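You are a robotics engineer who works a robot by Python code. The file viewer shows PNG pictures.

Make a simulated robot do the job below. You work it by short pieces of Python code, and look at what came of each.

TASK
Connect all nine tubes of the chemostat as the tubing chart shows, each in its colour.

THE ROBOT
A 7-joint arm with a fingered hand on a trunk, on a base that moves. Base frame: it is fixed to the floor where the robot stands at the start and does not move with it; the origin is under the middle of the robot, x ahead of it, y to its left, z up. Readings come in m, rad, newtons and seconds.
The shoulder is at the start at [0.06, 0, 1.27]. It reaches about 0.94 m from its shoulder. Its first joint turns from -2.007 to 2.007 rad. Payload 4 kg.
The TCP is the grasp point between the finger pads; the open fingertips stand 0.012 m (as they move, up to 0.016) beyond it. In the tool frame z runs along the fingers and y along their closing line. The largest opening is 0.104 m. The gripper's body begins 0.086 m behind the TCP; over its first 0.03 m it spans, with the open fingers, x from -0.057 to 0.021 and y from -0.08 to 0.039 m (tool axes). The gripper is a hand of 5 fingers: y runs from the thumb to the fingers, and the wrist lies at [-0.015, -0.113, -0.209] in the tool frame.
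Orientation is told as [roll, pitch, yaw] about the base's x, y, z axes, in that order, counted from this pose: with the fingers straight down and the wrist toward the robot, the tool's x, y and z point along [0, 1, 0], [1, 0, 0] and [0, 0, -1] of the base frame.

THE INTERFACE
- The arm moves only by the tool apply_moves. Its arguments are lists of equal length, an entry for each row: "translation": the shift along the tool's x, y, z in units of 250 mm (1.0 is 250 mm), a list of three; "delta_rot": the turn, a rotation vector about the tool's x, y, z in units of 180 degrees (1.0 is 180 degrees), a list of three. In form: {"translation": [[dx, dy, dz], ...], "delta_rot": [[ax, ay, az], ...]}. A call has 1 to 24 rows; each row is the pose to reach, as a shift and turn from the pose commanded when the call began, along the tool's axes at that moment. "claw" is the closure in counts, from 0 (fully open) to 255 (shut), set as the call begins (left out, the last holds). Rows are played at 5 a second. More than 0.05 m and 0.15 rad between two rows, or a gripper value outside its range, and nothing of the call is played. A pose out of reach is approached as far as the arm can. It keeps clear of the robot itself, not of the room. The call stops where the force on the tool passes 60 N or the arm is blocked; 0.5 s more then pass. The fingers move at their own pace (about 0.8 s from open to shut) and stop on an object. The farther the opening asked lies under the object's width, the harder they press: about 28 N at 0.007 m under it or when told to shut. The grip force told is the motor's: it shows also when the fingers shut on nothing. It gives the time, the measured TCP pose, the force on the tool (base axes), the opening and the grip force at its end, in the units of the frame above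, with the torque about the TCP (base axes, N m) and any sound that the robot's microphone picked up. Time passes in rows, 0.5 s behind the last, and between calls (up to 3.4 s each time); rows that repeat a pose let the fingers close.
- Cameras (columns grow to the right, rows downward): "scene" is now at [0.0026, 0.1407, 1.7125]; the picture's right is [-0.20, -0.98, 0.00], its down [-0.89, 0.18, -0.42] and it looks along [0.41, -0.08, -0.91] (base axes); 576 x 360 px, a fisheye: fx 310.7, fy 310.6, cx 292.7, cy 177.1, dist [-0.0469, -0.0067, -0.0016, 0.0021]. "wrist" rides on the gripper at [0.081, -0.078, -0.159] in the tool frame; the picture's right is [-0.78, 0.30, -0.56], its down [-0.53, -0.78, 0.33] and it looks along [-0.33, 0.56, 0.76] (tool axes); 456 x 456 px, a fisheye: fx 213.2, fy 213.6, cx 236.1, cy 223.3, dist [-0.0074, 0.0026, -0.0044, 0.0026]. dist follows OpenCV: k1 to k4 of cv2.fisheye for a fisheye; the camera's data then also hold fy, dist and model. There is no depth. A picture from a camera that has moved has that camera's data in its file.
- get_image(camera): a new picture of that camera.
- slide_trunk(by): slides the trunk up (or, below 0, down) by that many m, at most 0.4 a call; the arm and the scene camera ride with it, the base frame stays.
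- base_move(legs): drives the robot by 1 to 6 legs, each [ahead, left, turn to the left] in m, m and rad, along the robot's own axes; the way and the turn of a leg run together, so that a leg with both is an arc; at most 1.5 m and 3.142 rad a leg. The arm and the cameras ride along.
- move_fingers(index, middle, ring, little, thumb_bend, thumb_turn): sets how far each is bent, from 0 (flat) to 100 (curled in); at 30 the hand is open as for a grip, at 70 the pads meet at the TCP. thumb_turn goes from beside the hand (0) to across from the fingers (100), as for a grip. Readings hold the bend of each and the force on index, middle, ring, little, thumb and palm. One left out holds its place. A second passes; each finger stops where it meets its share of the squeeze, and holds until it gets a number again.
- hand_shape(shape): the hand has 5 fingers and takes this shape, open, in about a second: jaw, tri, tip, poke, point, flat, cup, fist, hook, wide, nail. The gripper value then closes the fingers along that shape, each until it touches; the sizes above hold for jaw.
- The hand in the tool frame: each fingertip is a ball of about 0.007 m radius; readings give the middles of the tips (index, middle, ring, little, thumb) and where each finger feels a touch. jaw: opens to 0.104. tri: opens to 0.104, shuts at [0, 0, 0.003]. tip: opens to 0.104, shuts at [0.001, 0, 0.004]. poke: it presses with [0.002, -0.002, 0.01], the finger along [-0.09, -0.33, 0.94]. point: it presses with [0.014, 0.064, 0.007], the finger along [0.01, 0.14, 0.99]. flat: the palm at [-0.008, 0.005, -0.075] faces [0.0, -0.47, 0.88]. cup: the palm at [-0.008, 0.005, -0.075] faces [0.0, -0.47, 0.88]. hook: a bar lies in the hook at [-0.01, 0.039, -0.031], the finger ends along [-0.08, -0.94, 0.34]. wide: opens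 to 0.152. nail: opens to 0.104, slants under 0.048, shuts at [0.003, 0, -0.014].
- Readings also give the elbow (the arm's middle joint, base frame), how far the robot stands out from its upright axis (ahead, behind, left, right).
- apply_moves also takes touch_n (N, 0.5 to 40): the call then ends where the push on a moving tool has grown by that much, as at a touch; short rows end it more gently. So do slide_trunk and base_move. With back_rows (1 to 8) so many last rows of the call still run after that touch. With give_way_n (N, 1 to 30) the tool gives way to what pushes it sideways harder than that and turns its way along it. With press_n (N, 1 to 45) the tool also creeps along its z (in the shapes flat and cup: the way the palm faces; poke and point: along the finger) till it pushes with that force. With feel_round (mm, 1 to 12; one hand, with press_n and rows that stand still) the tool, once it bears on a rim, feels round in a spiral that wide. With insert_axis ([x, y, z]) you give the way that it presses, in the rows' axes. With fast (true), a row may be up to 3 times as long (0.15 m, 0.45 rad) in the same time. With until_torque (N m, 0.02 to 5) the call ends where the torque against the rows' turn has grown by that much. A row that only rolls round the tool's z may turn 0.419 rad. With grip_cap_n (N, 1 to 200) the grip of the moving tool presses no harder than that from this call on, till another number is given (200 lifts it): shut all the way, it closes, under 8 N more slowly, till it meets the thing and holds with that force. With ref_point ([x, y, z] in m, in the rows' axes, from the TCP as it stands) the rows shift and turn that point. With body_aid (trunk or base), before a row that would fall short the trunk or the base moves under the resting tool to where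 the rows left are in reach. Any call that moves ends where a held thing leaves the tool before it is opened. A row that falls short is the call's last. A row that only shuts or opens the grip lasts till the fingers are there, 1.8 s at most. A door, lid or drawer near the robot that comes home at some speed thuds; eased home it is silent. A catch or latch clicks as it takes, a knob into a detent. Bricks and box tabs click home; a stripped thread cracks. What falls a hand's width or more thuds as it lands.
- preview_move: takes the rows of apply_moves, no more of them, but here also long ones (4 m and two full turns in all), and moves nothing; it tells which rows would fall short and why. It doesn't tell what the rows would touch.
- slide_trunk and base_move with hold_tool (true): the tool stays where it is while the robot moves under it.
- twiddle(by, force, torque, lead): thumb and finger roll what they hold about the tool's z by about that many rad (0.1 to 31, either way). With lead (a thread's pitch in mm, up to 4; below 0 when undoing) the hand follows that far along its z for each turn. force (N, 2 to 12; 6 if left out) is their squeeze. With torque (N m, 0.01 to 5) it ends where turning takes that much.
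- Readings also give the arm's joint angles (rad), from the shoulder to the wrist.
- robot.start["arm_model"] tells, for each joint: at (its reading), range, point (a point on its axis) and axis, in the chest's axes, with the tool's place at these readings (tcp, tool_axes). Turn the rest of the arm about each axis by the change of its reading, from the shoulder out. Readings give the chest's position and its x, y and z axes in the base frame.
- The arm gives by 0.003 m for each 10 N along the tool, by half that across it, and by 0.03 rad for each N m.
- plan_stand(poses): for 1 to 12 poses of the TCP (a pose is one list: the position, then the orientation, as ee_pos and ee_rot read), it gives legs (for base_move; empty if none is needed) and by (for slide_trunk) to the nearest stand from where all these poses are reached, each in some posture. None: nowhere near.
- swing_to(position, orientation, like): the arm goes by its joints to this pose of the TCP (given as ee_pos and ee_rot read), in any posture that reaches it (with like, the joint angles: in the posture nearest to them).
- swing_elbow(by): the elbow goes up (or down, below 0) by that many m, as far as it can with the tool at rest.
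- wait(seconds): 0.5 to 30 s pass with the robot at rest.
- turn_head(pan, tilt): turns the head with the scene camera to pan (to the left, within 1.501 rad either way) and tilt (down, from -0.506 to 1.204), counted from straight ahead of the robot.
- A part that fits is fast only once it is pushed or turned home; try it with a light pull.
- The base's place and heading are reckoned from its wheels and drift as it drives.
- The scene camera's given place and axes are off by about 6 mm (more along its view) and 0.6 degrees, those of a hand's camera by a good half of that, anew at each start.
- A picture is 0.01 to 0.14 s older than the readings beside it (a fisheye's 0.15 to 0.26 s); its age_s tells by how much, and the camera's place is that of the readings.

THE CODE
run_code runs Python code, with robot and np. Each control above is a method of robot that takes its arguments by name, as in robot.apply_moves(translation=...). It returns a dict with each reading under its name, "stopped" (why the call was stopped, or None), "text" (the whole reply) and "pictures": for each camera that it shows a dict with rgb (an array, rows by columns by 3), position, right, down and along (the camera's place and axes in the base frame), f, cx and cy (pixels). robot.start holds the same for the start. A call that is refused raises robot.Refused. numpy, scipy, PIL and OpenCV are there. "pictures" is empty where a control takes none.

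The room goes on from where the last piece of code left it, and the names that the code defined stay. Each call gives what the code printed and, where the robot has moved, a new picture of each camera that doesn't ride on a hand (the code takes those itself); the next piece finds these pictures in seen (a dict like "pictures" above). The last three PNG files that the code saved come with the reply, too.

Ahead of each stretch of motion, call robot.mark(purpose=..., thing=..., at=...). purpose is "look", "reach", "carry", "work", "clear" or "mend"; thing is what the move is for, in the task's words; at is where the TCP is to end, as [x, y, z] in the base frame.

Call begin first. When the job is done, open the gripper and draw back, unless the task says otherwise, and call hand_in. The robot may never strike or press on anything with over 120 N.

Request:
begin()

```text
The code runs in /workdir/runs/start0.
time: 0.0
ee_pos: [0.4426, -0.1276, 1.207]
ee_rot: [-0.001, -0.001, 0.0]
contact_force: [-0.9, 0.0, -0.4]
torque: [0.0, -0.03, 0.01]
width: 0.1034
grasp_force: 0.1
shape: jaw
bend: [30.0, 30.0, 30.0, 30.0, 30.0, 97.0]
finger forces: [0.1, 0.0, 0.0, 0.0, 0.0, 0.0]
fingertips: [[0.0061, 0.0582, 0.0038], [-0.0104, 0.0586, 0.0042], [-0.0276, 0.0586, -0.0009], [-0.0425, 0.058, -0.0192], [0.0005, -0.0585, 0.0025]]
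joint angles: [0.377, 0.054, -0.115, 2.136, 0.705, 0.464, -1.052]
elbow: [0.0764, -0.007, 1.6168]
trunk travel left (down, up): [-0.85, 0.14]
robot x, y, heading: [0.0005, 0.0003, -0.004]
stands out: [0.518, 0.276, 0.276, 0.276]
chest position: [0.0014, -0.0006, 1.2702]
chest axes: [[1.0, 0.0, -0.0007], [0.0, 1.0, -0.0003], [0.0007, 0.0003, 1.0]]
head pan, tilt: [-0.204, 1.141]
at 0 s; pictures: scene
```

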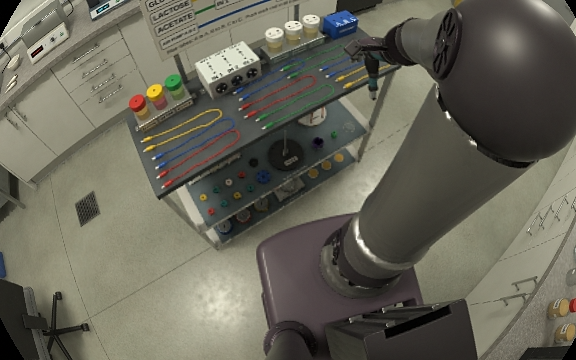

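```python
import numpy as np, cv2, json
from PIL import Image
s=robot.start
for k,v in s.items():
    if k=='pictures':
        for c,p in v.items():
            print(c,{kk:(vv if kk!='rgb' else vv.shape) for kk,vv in p.items()})
    else:
        print(k,v)
r=robot.get_image(camera='wrist')
print(r.keys())
pw=r['pictures']['wrist']
print({kk:(vv if kk!='rgb' else vv.shape) for kk,vv in pw.items()})
Image.fromarray(pw['rgb']).resize((912,912),Image.LANCZOS).save('w.png')
ps=s['pictures']['scene']
Image.fromarray(ps['rgb'][0:230,100:430]).resize((1320,920),Image.LANCZOS).save('s.png')
```

```text
stopped None
text time: 0.0
ee_pos: [0.4426, -0.1276, 1.207]
ee_rot: [-0.001, -0.001, 0.0]
contact_force: [-0.9, 0.0, -0.4]
torque: [0.0, -0.03, 0.01]
width: 0.1034
grasp_force: 0.1
shape: jaw
bend: [30.0, 30.0, 30.0, 30.0, 30.0, 97.0]
finger forces: [0.1, 0.0, 0.0, 0.0, 0.0, 0.0]
fingertips: [[0.0061, 0.0582, 0.0038], [-0.0104, 0.0586, 0.0042], [-0.0276, 0.0586, -0.0009], [-0.0425, 0.058, -0.0192], [0.0005, -0.0585, 0.0025]]
joint angles: [0.377, 0.054, -0.115, 2.136, 0.705, 0.464, -1.052]
elbow: [0.0764, -0.007, 1.6168]
trunk travel left (down, up): [-0.85, 0.14]
robot x, y, heading: [0.0005, 0.0003, -0.004]
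stands out: [0.518, 0.276, 0.276, 0.276]
chest position: [0.0014, -0.0006, 1.2702]
chest axes: [[1.0, 0.0, -0.0007], [0.0, 1.0, -0.0003], [0.0007, 0.0003, 1.0]]
head pan, tilt: [-0.204, 1.141]
time 0.0
ee_pos [0.4426, -0.1276, 1.207]
ee_rot [-0.001, -0.001, 0.0]
contact_force [-0.9, 0.0, -0.4]
torque [0.0, -0.03, 0.01]
width 0.1034
grasp_force 0.1
shape jaw
bend [30.0, 30.0, 30.0, 30.0, 30.0, 97.0]
finger forces [0.1, 0.0, 0.0, 0.0, 0.0, 0.0]
fingertips [[0.0061, 0.0582, 0.0038], [-0.0104, 0.0586, 0.0042], [-0.0276, 0.0586, -0.0009], [-0.0425, 0.058, -0.0192], [0.0005, -0.0585, 0.0025]]
joint angles [0.377, 0.054, -0.115, 2.136, 0.705, 0.464, -1.052]
elbow [0.0764, -0.007, 1.6168]
trunk travel left (down, up) [-0.85, 0.14]
robot x, y, heading [0.0005, 0.0003, -0.004]
stands out [0.518, 0.276, 0.276, 0.276]
chest position [0.0014, -0.0006, 1.2702]
chest axes [[1.0, 0.0, -0.0007], [0.0, 1.0, -0.0003], [0.0007, 0.0003, 1.0]]
head pan, tilt [-0.204, 1.141]
scene {'position': array([0.0026, 0.1407, 1.7125]), 'right': array([-2.022e-01, -9.793e-01,  4.000e-04]), 'down': array([-0.8906,  0.1837, -0.4161]), 'along': array([ 0.4074, -0.0845, -0.9093]), 'f': 310.7, 'cx': 292.7, 'cy': 177.1, 'fy': 310.6, 'dist': array([-0.0469, -0.0067, -0.0016,  0.0021]), 'model': 'fisheye', 'age_s': 0.212, 'rgb': (360, 576, 3)}
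wrist {'position': array([ 0.3618, -0.0462,  1.3639]), 'right': array([ 0.2962, -0.7759,  0.557 ]), 'down': array([-0.7775, -0.5346, -0.3312]), 'along': array([ 0.5548, -0.335 , -0.7616]), 'f': 213.2, 'cx': 236.1, 'cy': 223.3, 'fy': 213.6, 'dist': array([-0.0074,  0.0026, -0.0044,  0.0026]), 'model': 'fisheye', 'age_s': 0.208, 'rgb': (456, 456, 3)}
arm_model {'at': [0.37786, 0.05428, -0.11606, 2.13698, 0.70564, 0.46373, -1.05313], 'range': [[-1.95477, 1.95477], [-0.31416, 2.70526], [-2.56563, 2.56563], [0.03491, 2.6529], [-2.86234, 2.86234], [-2.00713, 2.00713], [-3.00197, 3.00197]], 'point': [[0.0592, -0.0004, -0.0998], [0.0591, -0.0004, 0.0002], [0.0643, -0.0025, 0.105], [0.0765, -0.0075, 0.3497], [0.1566, -0.051, 0.2846], [0.3269, -0.1435, 0.1464], [0.369, -0.1435, 0.0905]], 'axis': [[0.0007, 0.0003, -1.0], [0.3689, 0.9295, 0.0005], [0.0497, -0.0203, 0.9986], [0.4738, 0.8806, -0.0057], [0.7153, -0.3886, -0.5807], [0.6937, 0.4945, 0.5236], [0.6024, 0.0001, -0.7982]], 'slides': [False, False, False, False, False, False, False], 'tcp': [0.4405, -0.1285, -0.0627], 'tool_axes': [[0.0002, 1.0, 0.0002], [1.0, -0.0002, 0.0007], [0.0007, 0.0002, -1.0]]}
dict_keys(['stopped', 'text', 'taken', 'pictures'])
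{'position': array([ 0.3618, -0.0462,  1.3639]), 'right': array([ 0.2962, -0.7759,  0.557 ]), 'down': array([-0.7775, -0.5346, -0.3312]), 'along': array([ 0.5548, -0.335 , -0.7616]), 'f': 213.2, 'cx': 236.1, 'cy': 223.3, 'fy': 213.6, 'dist': array([-0.0074,  0.0026, -0.0044,  0.0026]), 'model': 'fisheye', 'age_s': 0.208, 'rgb': (456, 456, 3)}
at 0 s; pictures: w.png, s.png
```

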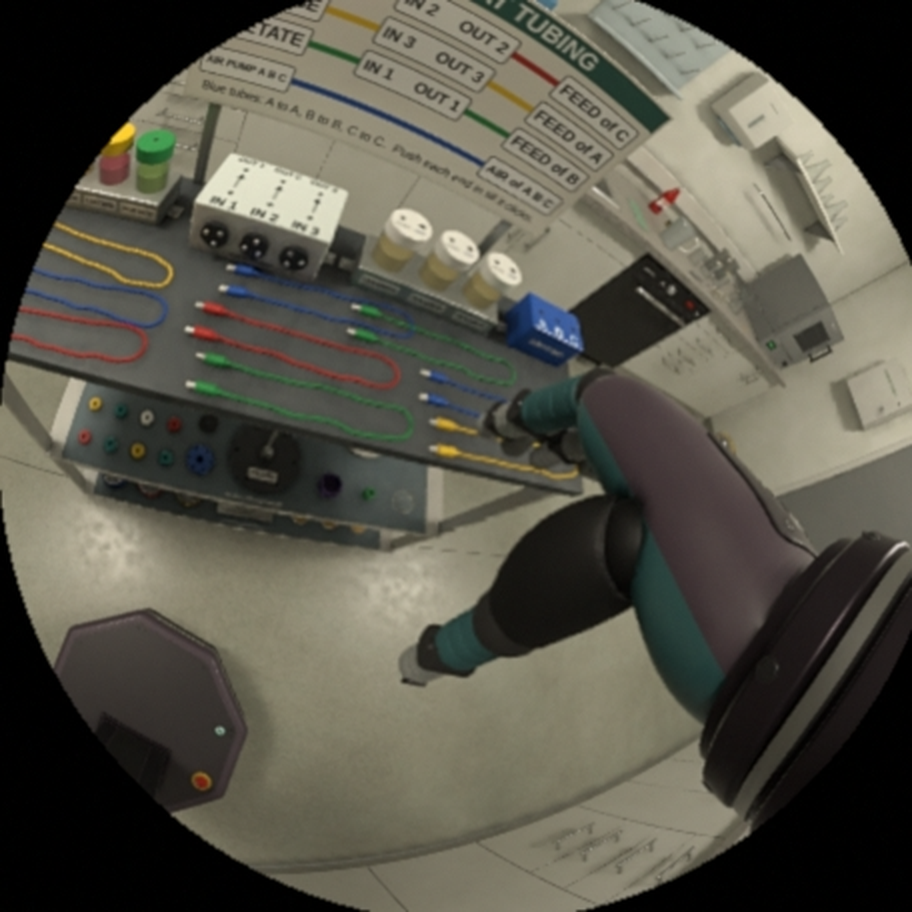

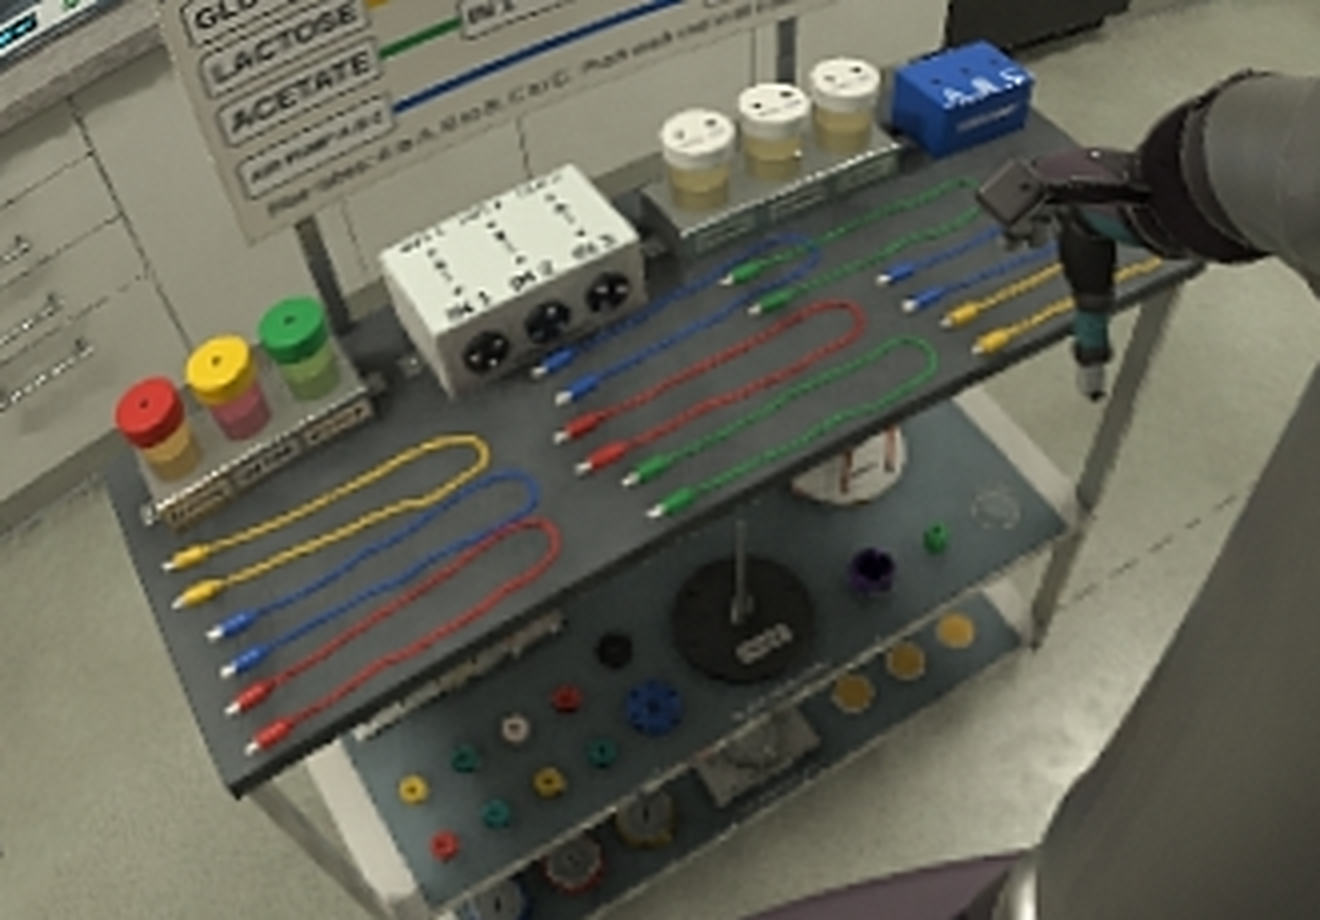

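```python
open('/workdir/runs/start0/h.py','w').write('''
import numpy as np, cv2, pickle
from PIL import Image, ImageDraw
from scipy.spatial.transform import Rotation as Rot
def camR(p):
    R=np.array([p['right'],p['down'],p['along']],float).T
    u,s,vt=np.linalg.svd(R); return u@vt
def proj(p,X):
    X=np.atleast_2d(np.array(X,float)); c=(X-np.array(p['position']))@camR(p)
    r=np.hypot(c[:,0],c[:,1]); th=np.arctan2(r,c[:,2]); k=p['dist']
    td=th*(1+k[0]*th**2+k[1]*th**4+k[2]*th**6+k[3]*th**8)
    s=td/np.maximum(r,1e-12)
    return np.stack([p['cx']+p['f']*c[:,0]*s,p['cy']+p['fy']*c[:,1]*s],1)
def ray(p,uv):
    uv=np.atleast_2d(np.array(uv,float)); x=(uv[:,0]-p['cx'])/p['f']; y=(uv[:,1]-p['cy'])/p['fy']
    td=np.hypot(x,y); th=td.copy(); k=p['dist']
    for i in range(20):
        f=th*(1+k[0]*th**2+k[1]*th**4+k[2]*th**6+k[3]*th**8)-td
        d=1+3*k[0]*th**2+5*k[1]*th**4+7*k[2]*th**6+9*k[3]*th**8
        th=th-f/d
    s=np.sin(th)/np.maximum(td,1e-12)
    return np.stack([x*s,y*s,np.cos(th)],1)@camR(p).T
def onz(p,uv,z):
    d=ray(p,uv); o=np.array(p['position']); t=(z-o[2])/d[:,2]
    return o+d*t[:,None]
def tri(obs):
    A=np.zeros((3,3)); b=np.zeros(3)
    for p,uv in obs:
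        d=ray(p,uv)[0]; M=np.eye(3)-np.outer(d,d); A+=M; b+=M@np.array(p['position'])
    X=np.linalg.solve(A,b)
    return X,[np.round(proj(p,X)[0]-np.array(uv),2) for p,uv in obs]
def crop(p,u0,v0,u1,v1,k,name=None,grid=10,pts=None,gain=1.0):
    rgb=p['rgb']
    W=int((u1-u0)*k);H=int((v1-v0)*k)
    uu,vv=np.meshgrid(u0+np.arange(W)/k,v0+np.arange(H)/k)
    im=cv2.remap(rgb,uu.astype(np.float32),vv.astype(np.float32),cv2.INTER_CUBIC)
    im=np.clip(im.astype(float)*gain,0,255).astype(np.uint8)
    I=Image.fromarray(im); D=ImageDraw.Draw(I)
    if grid:
        for u in range(int(np.ceil(u0/grid))*grid,int(u1),grid):
            D.line([((u-u0)*k,0),((u-u0)*k,8)],fill=(255,255,0)); D.text(((u-u0)*k+2,8),str(u),fill=(255,255,0))
        for v in range(int(np.ceil(v0/grid))*grid,int(v1),grid):
            D.line([(0,(v-v0)*k),(8,(v-v0)*k)],fill=(255,255,0)); D.text((10,(v-v0)*k-5),str(v),fill=(255,255,0))
    if pts is not None:
        for q in pts:
            x=(q[0]-u0)*k;y=(q[1]-v0)*k
            D.line([(x-4,y),(x+4,y)],fill=(255,0,255));D.line([(x,y-4),(x,y+4)],fill=(255,0,255))
    if name: I.save(name)
    return I
def ortho(p,z,x0,x1,y0,y1,ppm,name=None,grid=0.05,pts=None,gain=1.0):
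    # picture: up=+x, left=+y
    H=int((x1-x0)*ppm);W=int((y1-y0)*ppm)
    yy,xx=np.meshgrid(y1-np.arange(W)/ppm,x1-np.arange(H)/ppm)
    uv=proj(p,np.stack([xx.ravel(),yy.ravel(),np.full(xx.size,z)],1))
    im=cv2.remap(p['rgb'],uv[:,0].reshape(H,W).astype(np.float32),uv[:,1].reshape(H,W).astype(np.float32),cv2.INTER_CUBIC)
    im=np.clip(im.astype(float)*gain,0,255).astype(np.uint8)
    I=Image.fromarray(im); D=ImageDraw.Draw(I)
    if grid:
        for i in range(int(np.ceil(y0/grid)),int(np.floor(y1/grid))+1):
            u=(y1-i*grid)*ppm; D.line([(u,0),(u,8)],fill=(255,255,0)); D.text((u+2,8),'%.2f'%(i*grid),fill=(255,255,0))
        for i in range(int(np.ceil(x0/grid)),int(np.floor(x1/grid))+1):
            v=(x1-i*grid)*ppm; D.line([(0,v),(8,v)],fill=(255,255,0)); D.text((10,v-5),'%.2f'%(i*grid),fill=(255,255,0))
    if pts is not None:
        for q in pts:
            x=(y1-q[1])*ppm;y=(x1-q[0])*ppm
            D.line([(x-4,y),(x+4,y)],fill=(255,0,255));D.line([(x,y-4),(x,y+4)],fill=(255,0,255))
    if name: I.save(name)
    return I
def persp(p,target,fov,size,name=None,up=(0,0,1),gain=1.0,pts=None):
    o=np.array(p['position']); z=np.array(target,float)-o; z/=np.linalg.norm(z)
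    x=np.cross(z,np.array(up,float)); x/=np.linalg.norm(x); y=np.cross(z,x)
    W,H=size if hasattr(size,'__len__') else (size,size)
    f=W/2/np.tan(np.radians(fov)/2)
    uu,vv=np.meshgrid(np.arange(W)-W/2,np.arange(H)-H/2)
    X=o+(uu.ravel()[:,None]*x+vv.ravel()[:,None]*y+f*z)/f
    uv=proj(p,X)
    im=cv2.remap(p['rgb'],uv[:,0].reshape(H,W).astype(np.float32),uv[:,1].reshape(H,W).astype(np.float32),cv2.INTER_CUBIC)
    im=np.clip(im.astype(float)*gain,0,255).astype(np.uint8)
    I=Image.fromarray(im); D=ImageDraw.Draw(I)
    if pts is not None:
        for q in pts:
            c=np.array(q)-o; xx=W/2+f*(c@x)/(c@z); yy=H/2+f*(c@y)/(c@z)
            D.line([(xx-4,yy),(xx+4,yy)],fill=(255,0,255));D.line([(xx,yy-4),(xx,yy+4)],fill=(255,0,255))
    if name: I.save(name)
    return I
R0=np.array([[0,1,0],[1,0,0],[0,0,-1]],float).T
def rpy2R(rpy): return Rot.from_euler('xyz',rpy).as_matrix()@R0
def R2rpy(R): return Rot.from_matrix(R@R0.T).as_euler('xyz')
''')
exec(open('/workdir/runs/start0/h.py').read())
np.set_printoptions(precision=4,suppress=True,linewidth=160)
S0=ps; W0=pw
crop(S0,120,60,270,200,8,'a.png')
crop(S0,230,0,400,140,8,'b.png')
crop(W0,20,50,300,260,5,'c.png')
```

```text
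at 0 s; pictures: a.png, b.png, c.png
```

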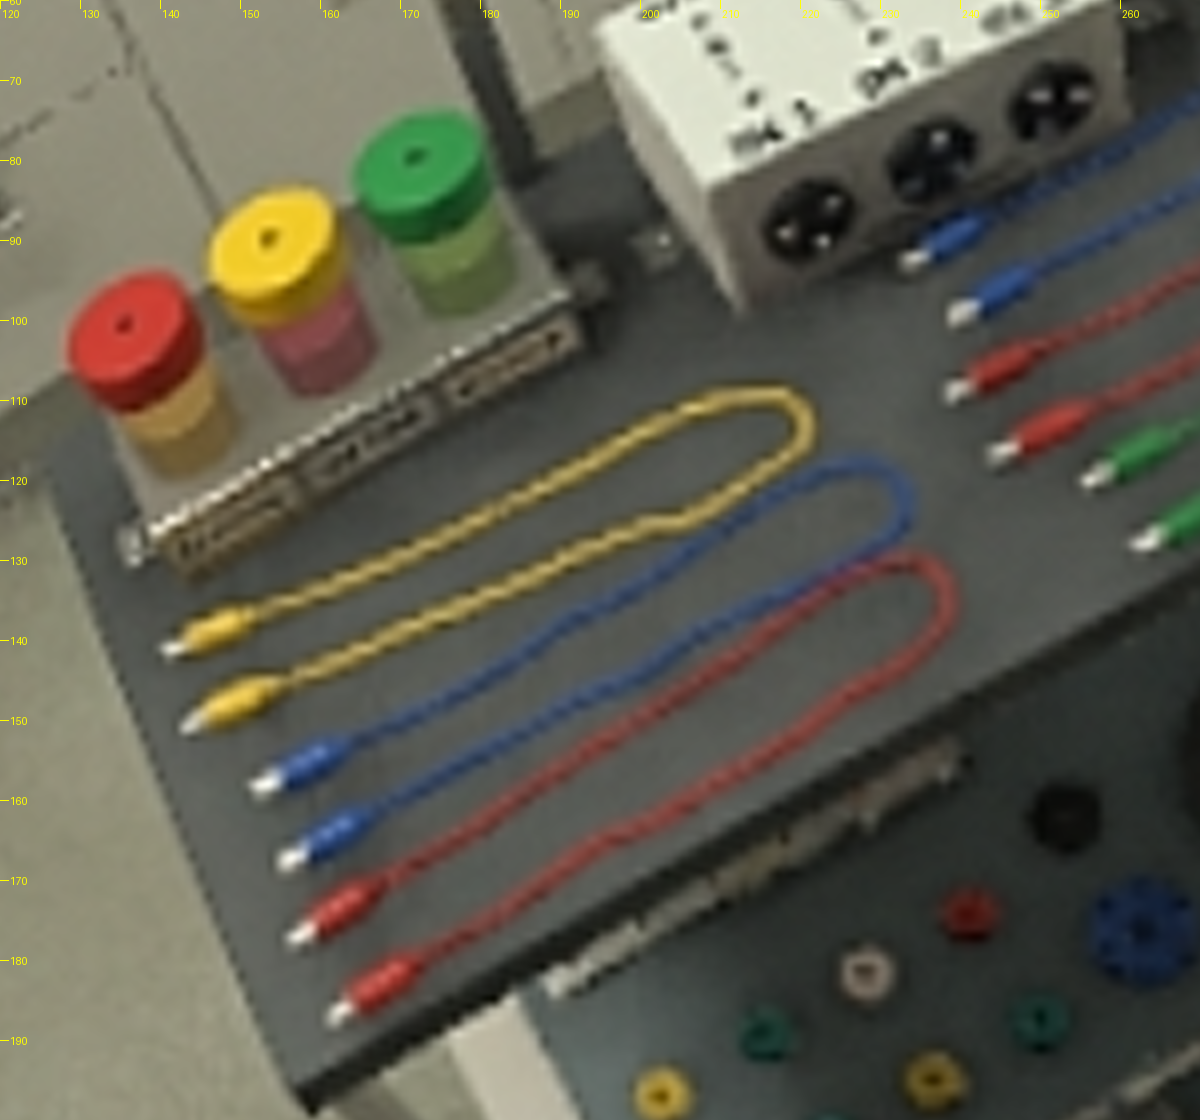

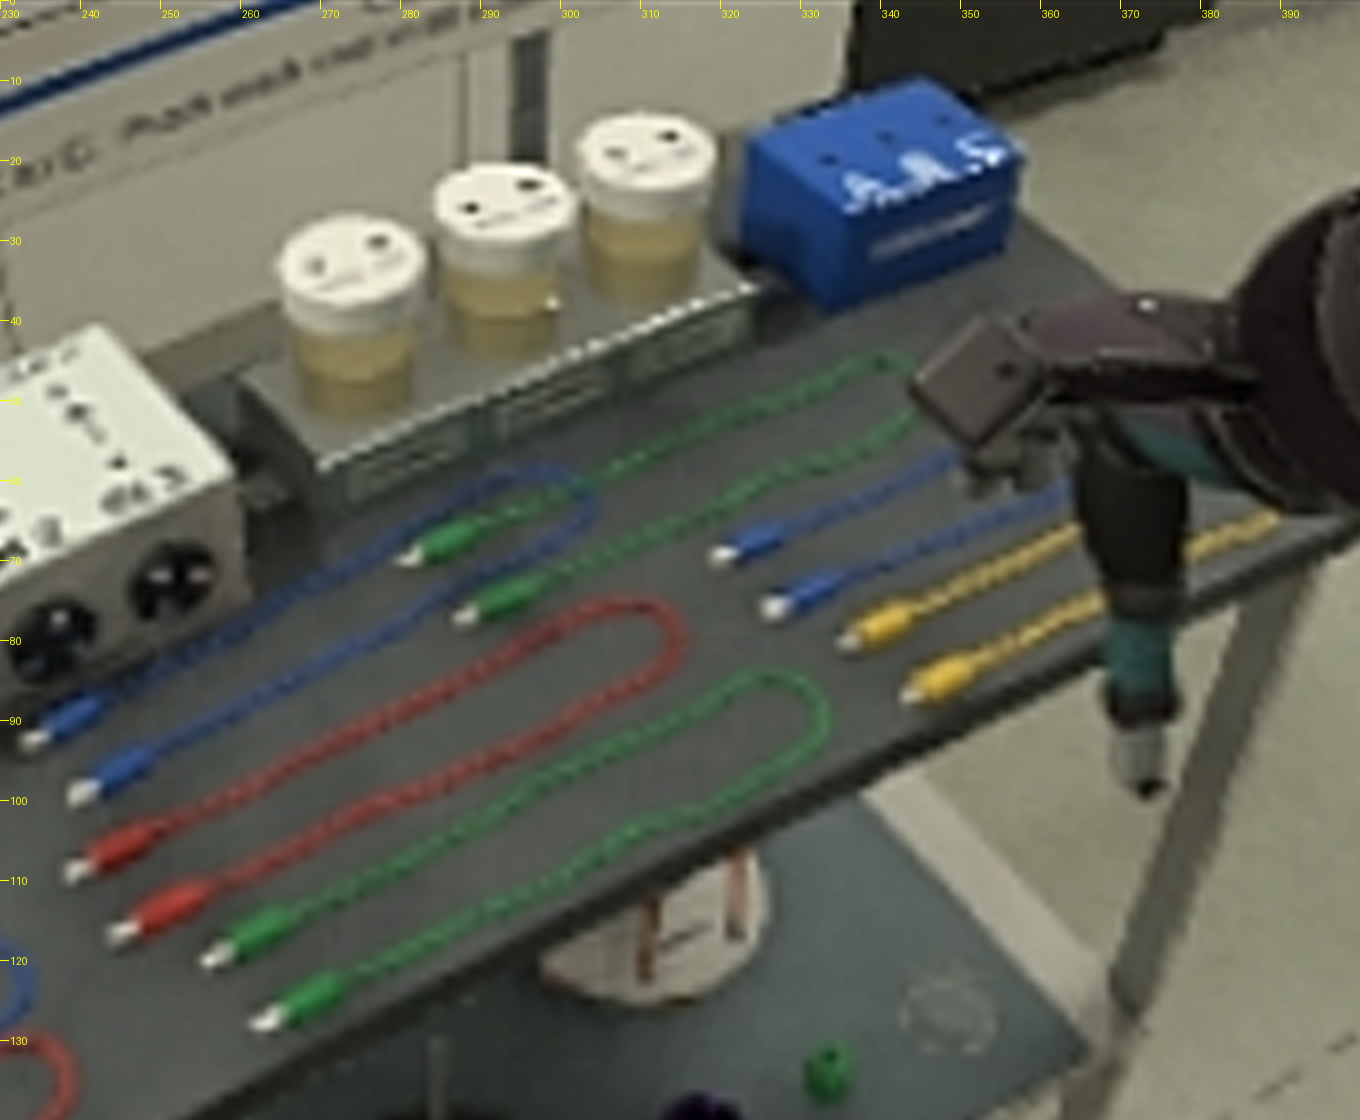

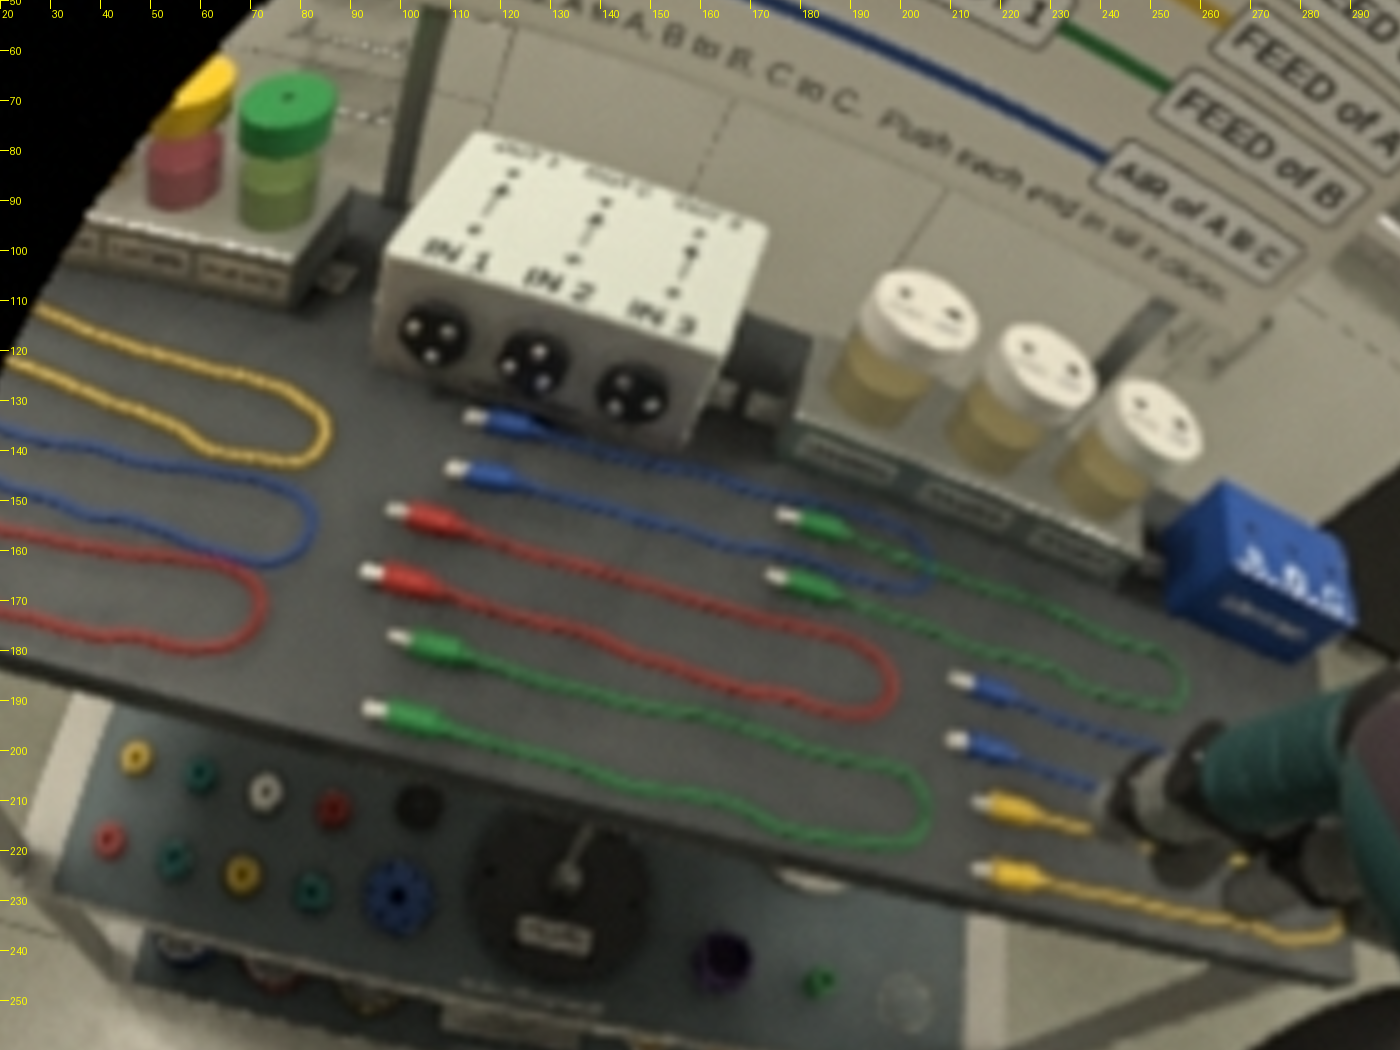

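```python
A=lambda x,y:(120+x/8,60+y/8); B=lambda x,y:(230+x/8,y/8); C=lambda x,y:(20+x/5,50+y/5)
m={'b2a':(B(33,738),C(473,416)),'b2b':(B(80,792),C(457,468)),'r2a':(B(77,869),C(398,510)),'r2b':(B(119,933),C(372,571)),
'g1a':(B(213,957),C(398,636)),'g1b':(B(264,1021),C(373,709)),'g2a':(B(410,556),C(787,515)),'g2b':(B(465,617),C(777,576)),
'b3a':(B(723,553),C(960,679)),'b3b':(B(774,606),C(957,740)),'y2a':(B(848,640),C(983,802)),'y2b':(B(913,694),C(983,870)),
'botG':(A(415,156),C(289,97)),'IN1':(A(753,97),C(474,230)),'IN2':(A(878,36),C(573,259)),'IN3':(B(119,462),C(673,293)),'OUT3':(B(56,391),C(699,233)),
'AL':(B(317,265),C(905,293)),'AR':(B(378,242),C(953,314)),'BL':(B(471,208),C(1028,347)),'BR':(B(529,185),C(1072,372)),'CL':(B(616,153),C(1149,403)),'CR':(B(670,136),C(1179,427)),
'airA':(B(829,160),C(1251,528)),'airB':(B(888,138),C(1294,551))}
T0={}
for k,(a,b) in m.items():
    X,e=tri([(S0,a),(W0,b)]); T0[k]=X; print(k,X,e)
```

```text
b2a [0.7491 0.1996 0.8646] [array([0.43, 1.06]), array([ 0.56, -1.33])]
b2b [0.7138 0.1817 0.8624] [array([0.52, 1.06]), array([ 0.49, -1.42])]
r2a [0.6659 0.1868 0.8677] [array([0.69, 1.2 ]), array([ 0.45, -1.73])]
r2b [0.6271 0.1723 0.8675] [array([0.91, 1.32]), array([ 0.36, -2.06])]
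g1a [0.6048 0.1347 0.869 ] [array([1.04, 1.3 ]), array([ 0.22, -2.2 ])]
g1b [0.5622 0.1179 0.8766] [array([1.45, 1.51]), array([ 0.  , -2.82])]
g2a [0.857  0.0083 0.8297] [array([0.35, 1.03]), array([ 0.59, -1.19])]
g2b [ 0.8117 -0.011   0.827 ] [array([0.58, 1.15]), array([ 0.5 , -1.49])]
b3a [ 0.8517 -0.1537  0.8037] [array([1.03, 1.34]), array([ 0.25, -1.96])]
b3b [ 0.7818 -0.1617  0.8352] [array([1.9, 1.4]), array([-0.47, -2.8 ])]
y2a [ 0.7252 -0.1811  0.8711] [array([2.75, 0.93]), array([-1.7, -3.2])]
y2b [ 0.6525 -0.1827  0.918 ] [array([2.73, 0.33]), array([-2.39, -2.79])]
botG [0.7586 0.3982 0.9927] [array([0.07, 0.39]), array([ 0.29, -0.41])]
IN1 [0.7896 0.256  0.9502] [array([0.1 , 0.55]), array([ 0.41, -0.6 ])]
IN2 [0.8168 0.1988 0.9466] [array([0.07, 0.48]), array([ 0.38, -0.5 ])]
IN3 [0.8493 0.1422 0.937 ] [array([0.03, 0.29]), array([ 0.24, -0.28])]
OUT3 [0.9097 0.1662 0.9373] [array([-0.  ,  0.03]), array([ 0.03, -0.03])]
AL [0.9509 0.0341 0.9581] [array([ 0.08, -0.35]), array([-0.38,  0.24])]
AR [0.9672 0.0016 0.9551] [array([ 0.15, -0.49]), array([-0.55,  0.3 ])]
BL [ 0.9952 -0.0507  0.9497] [array([ 0.4 , -0.87]), array([-1.09,  0.42])]
BR [ 1.0278 -0.0873  0.9351] [array([ 0.43, -0.75]), array([-0.99,  0.29])]
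CL [ 1.0463 -0.1419  0.9407] [array([ 1.51, -1.5 ]), array([-2.5 ,  0.06])]
CR [ 1.0735 -0.1773  0.9267] [array([ 1.19, -1.03]), array([-1.81, -0.07])]
airA [ 1.0662 -0.2711  0.904 ] [array([ 2.28, -0.68]), array([-2.37, -1.17])]
airB [ 1.0322 -0.2929  0.9395] [array([ 2.95, -0.09]), array([-2.47, -2.18])]
at 0 s; pictures: none, as the robot has not moved
```

```python
ortho(S0,0.86,0.2,1.25,-0.55,0.75,1000,'a.png')
ortho(W0,0.86,0.2,1.25,-0.55,0.75,1000,'b.png')
persp(W0,[0.95,0.1,1.25],90,1100,'c.png')
```

```text
at 0 s; pictures: a.png, b.png, c.png
```

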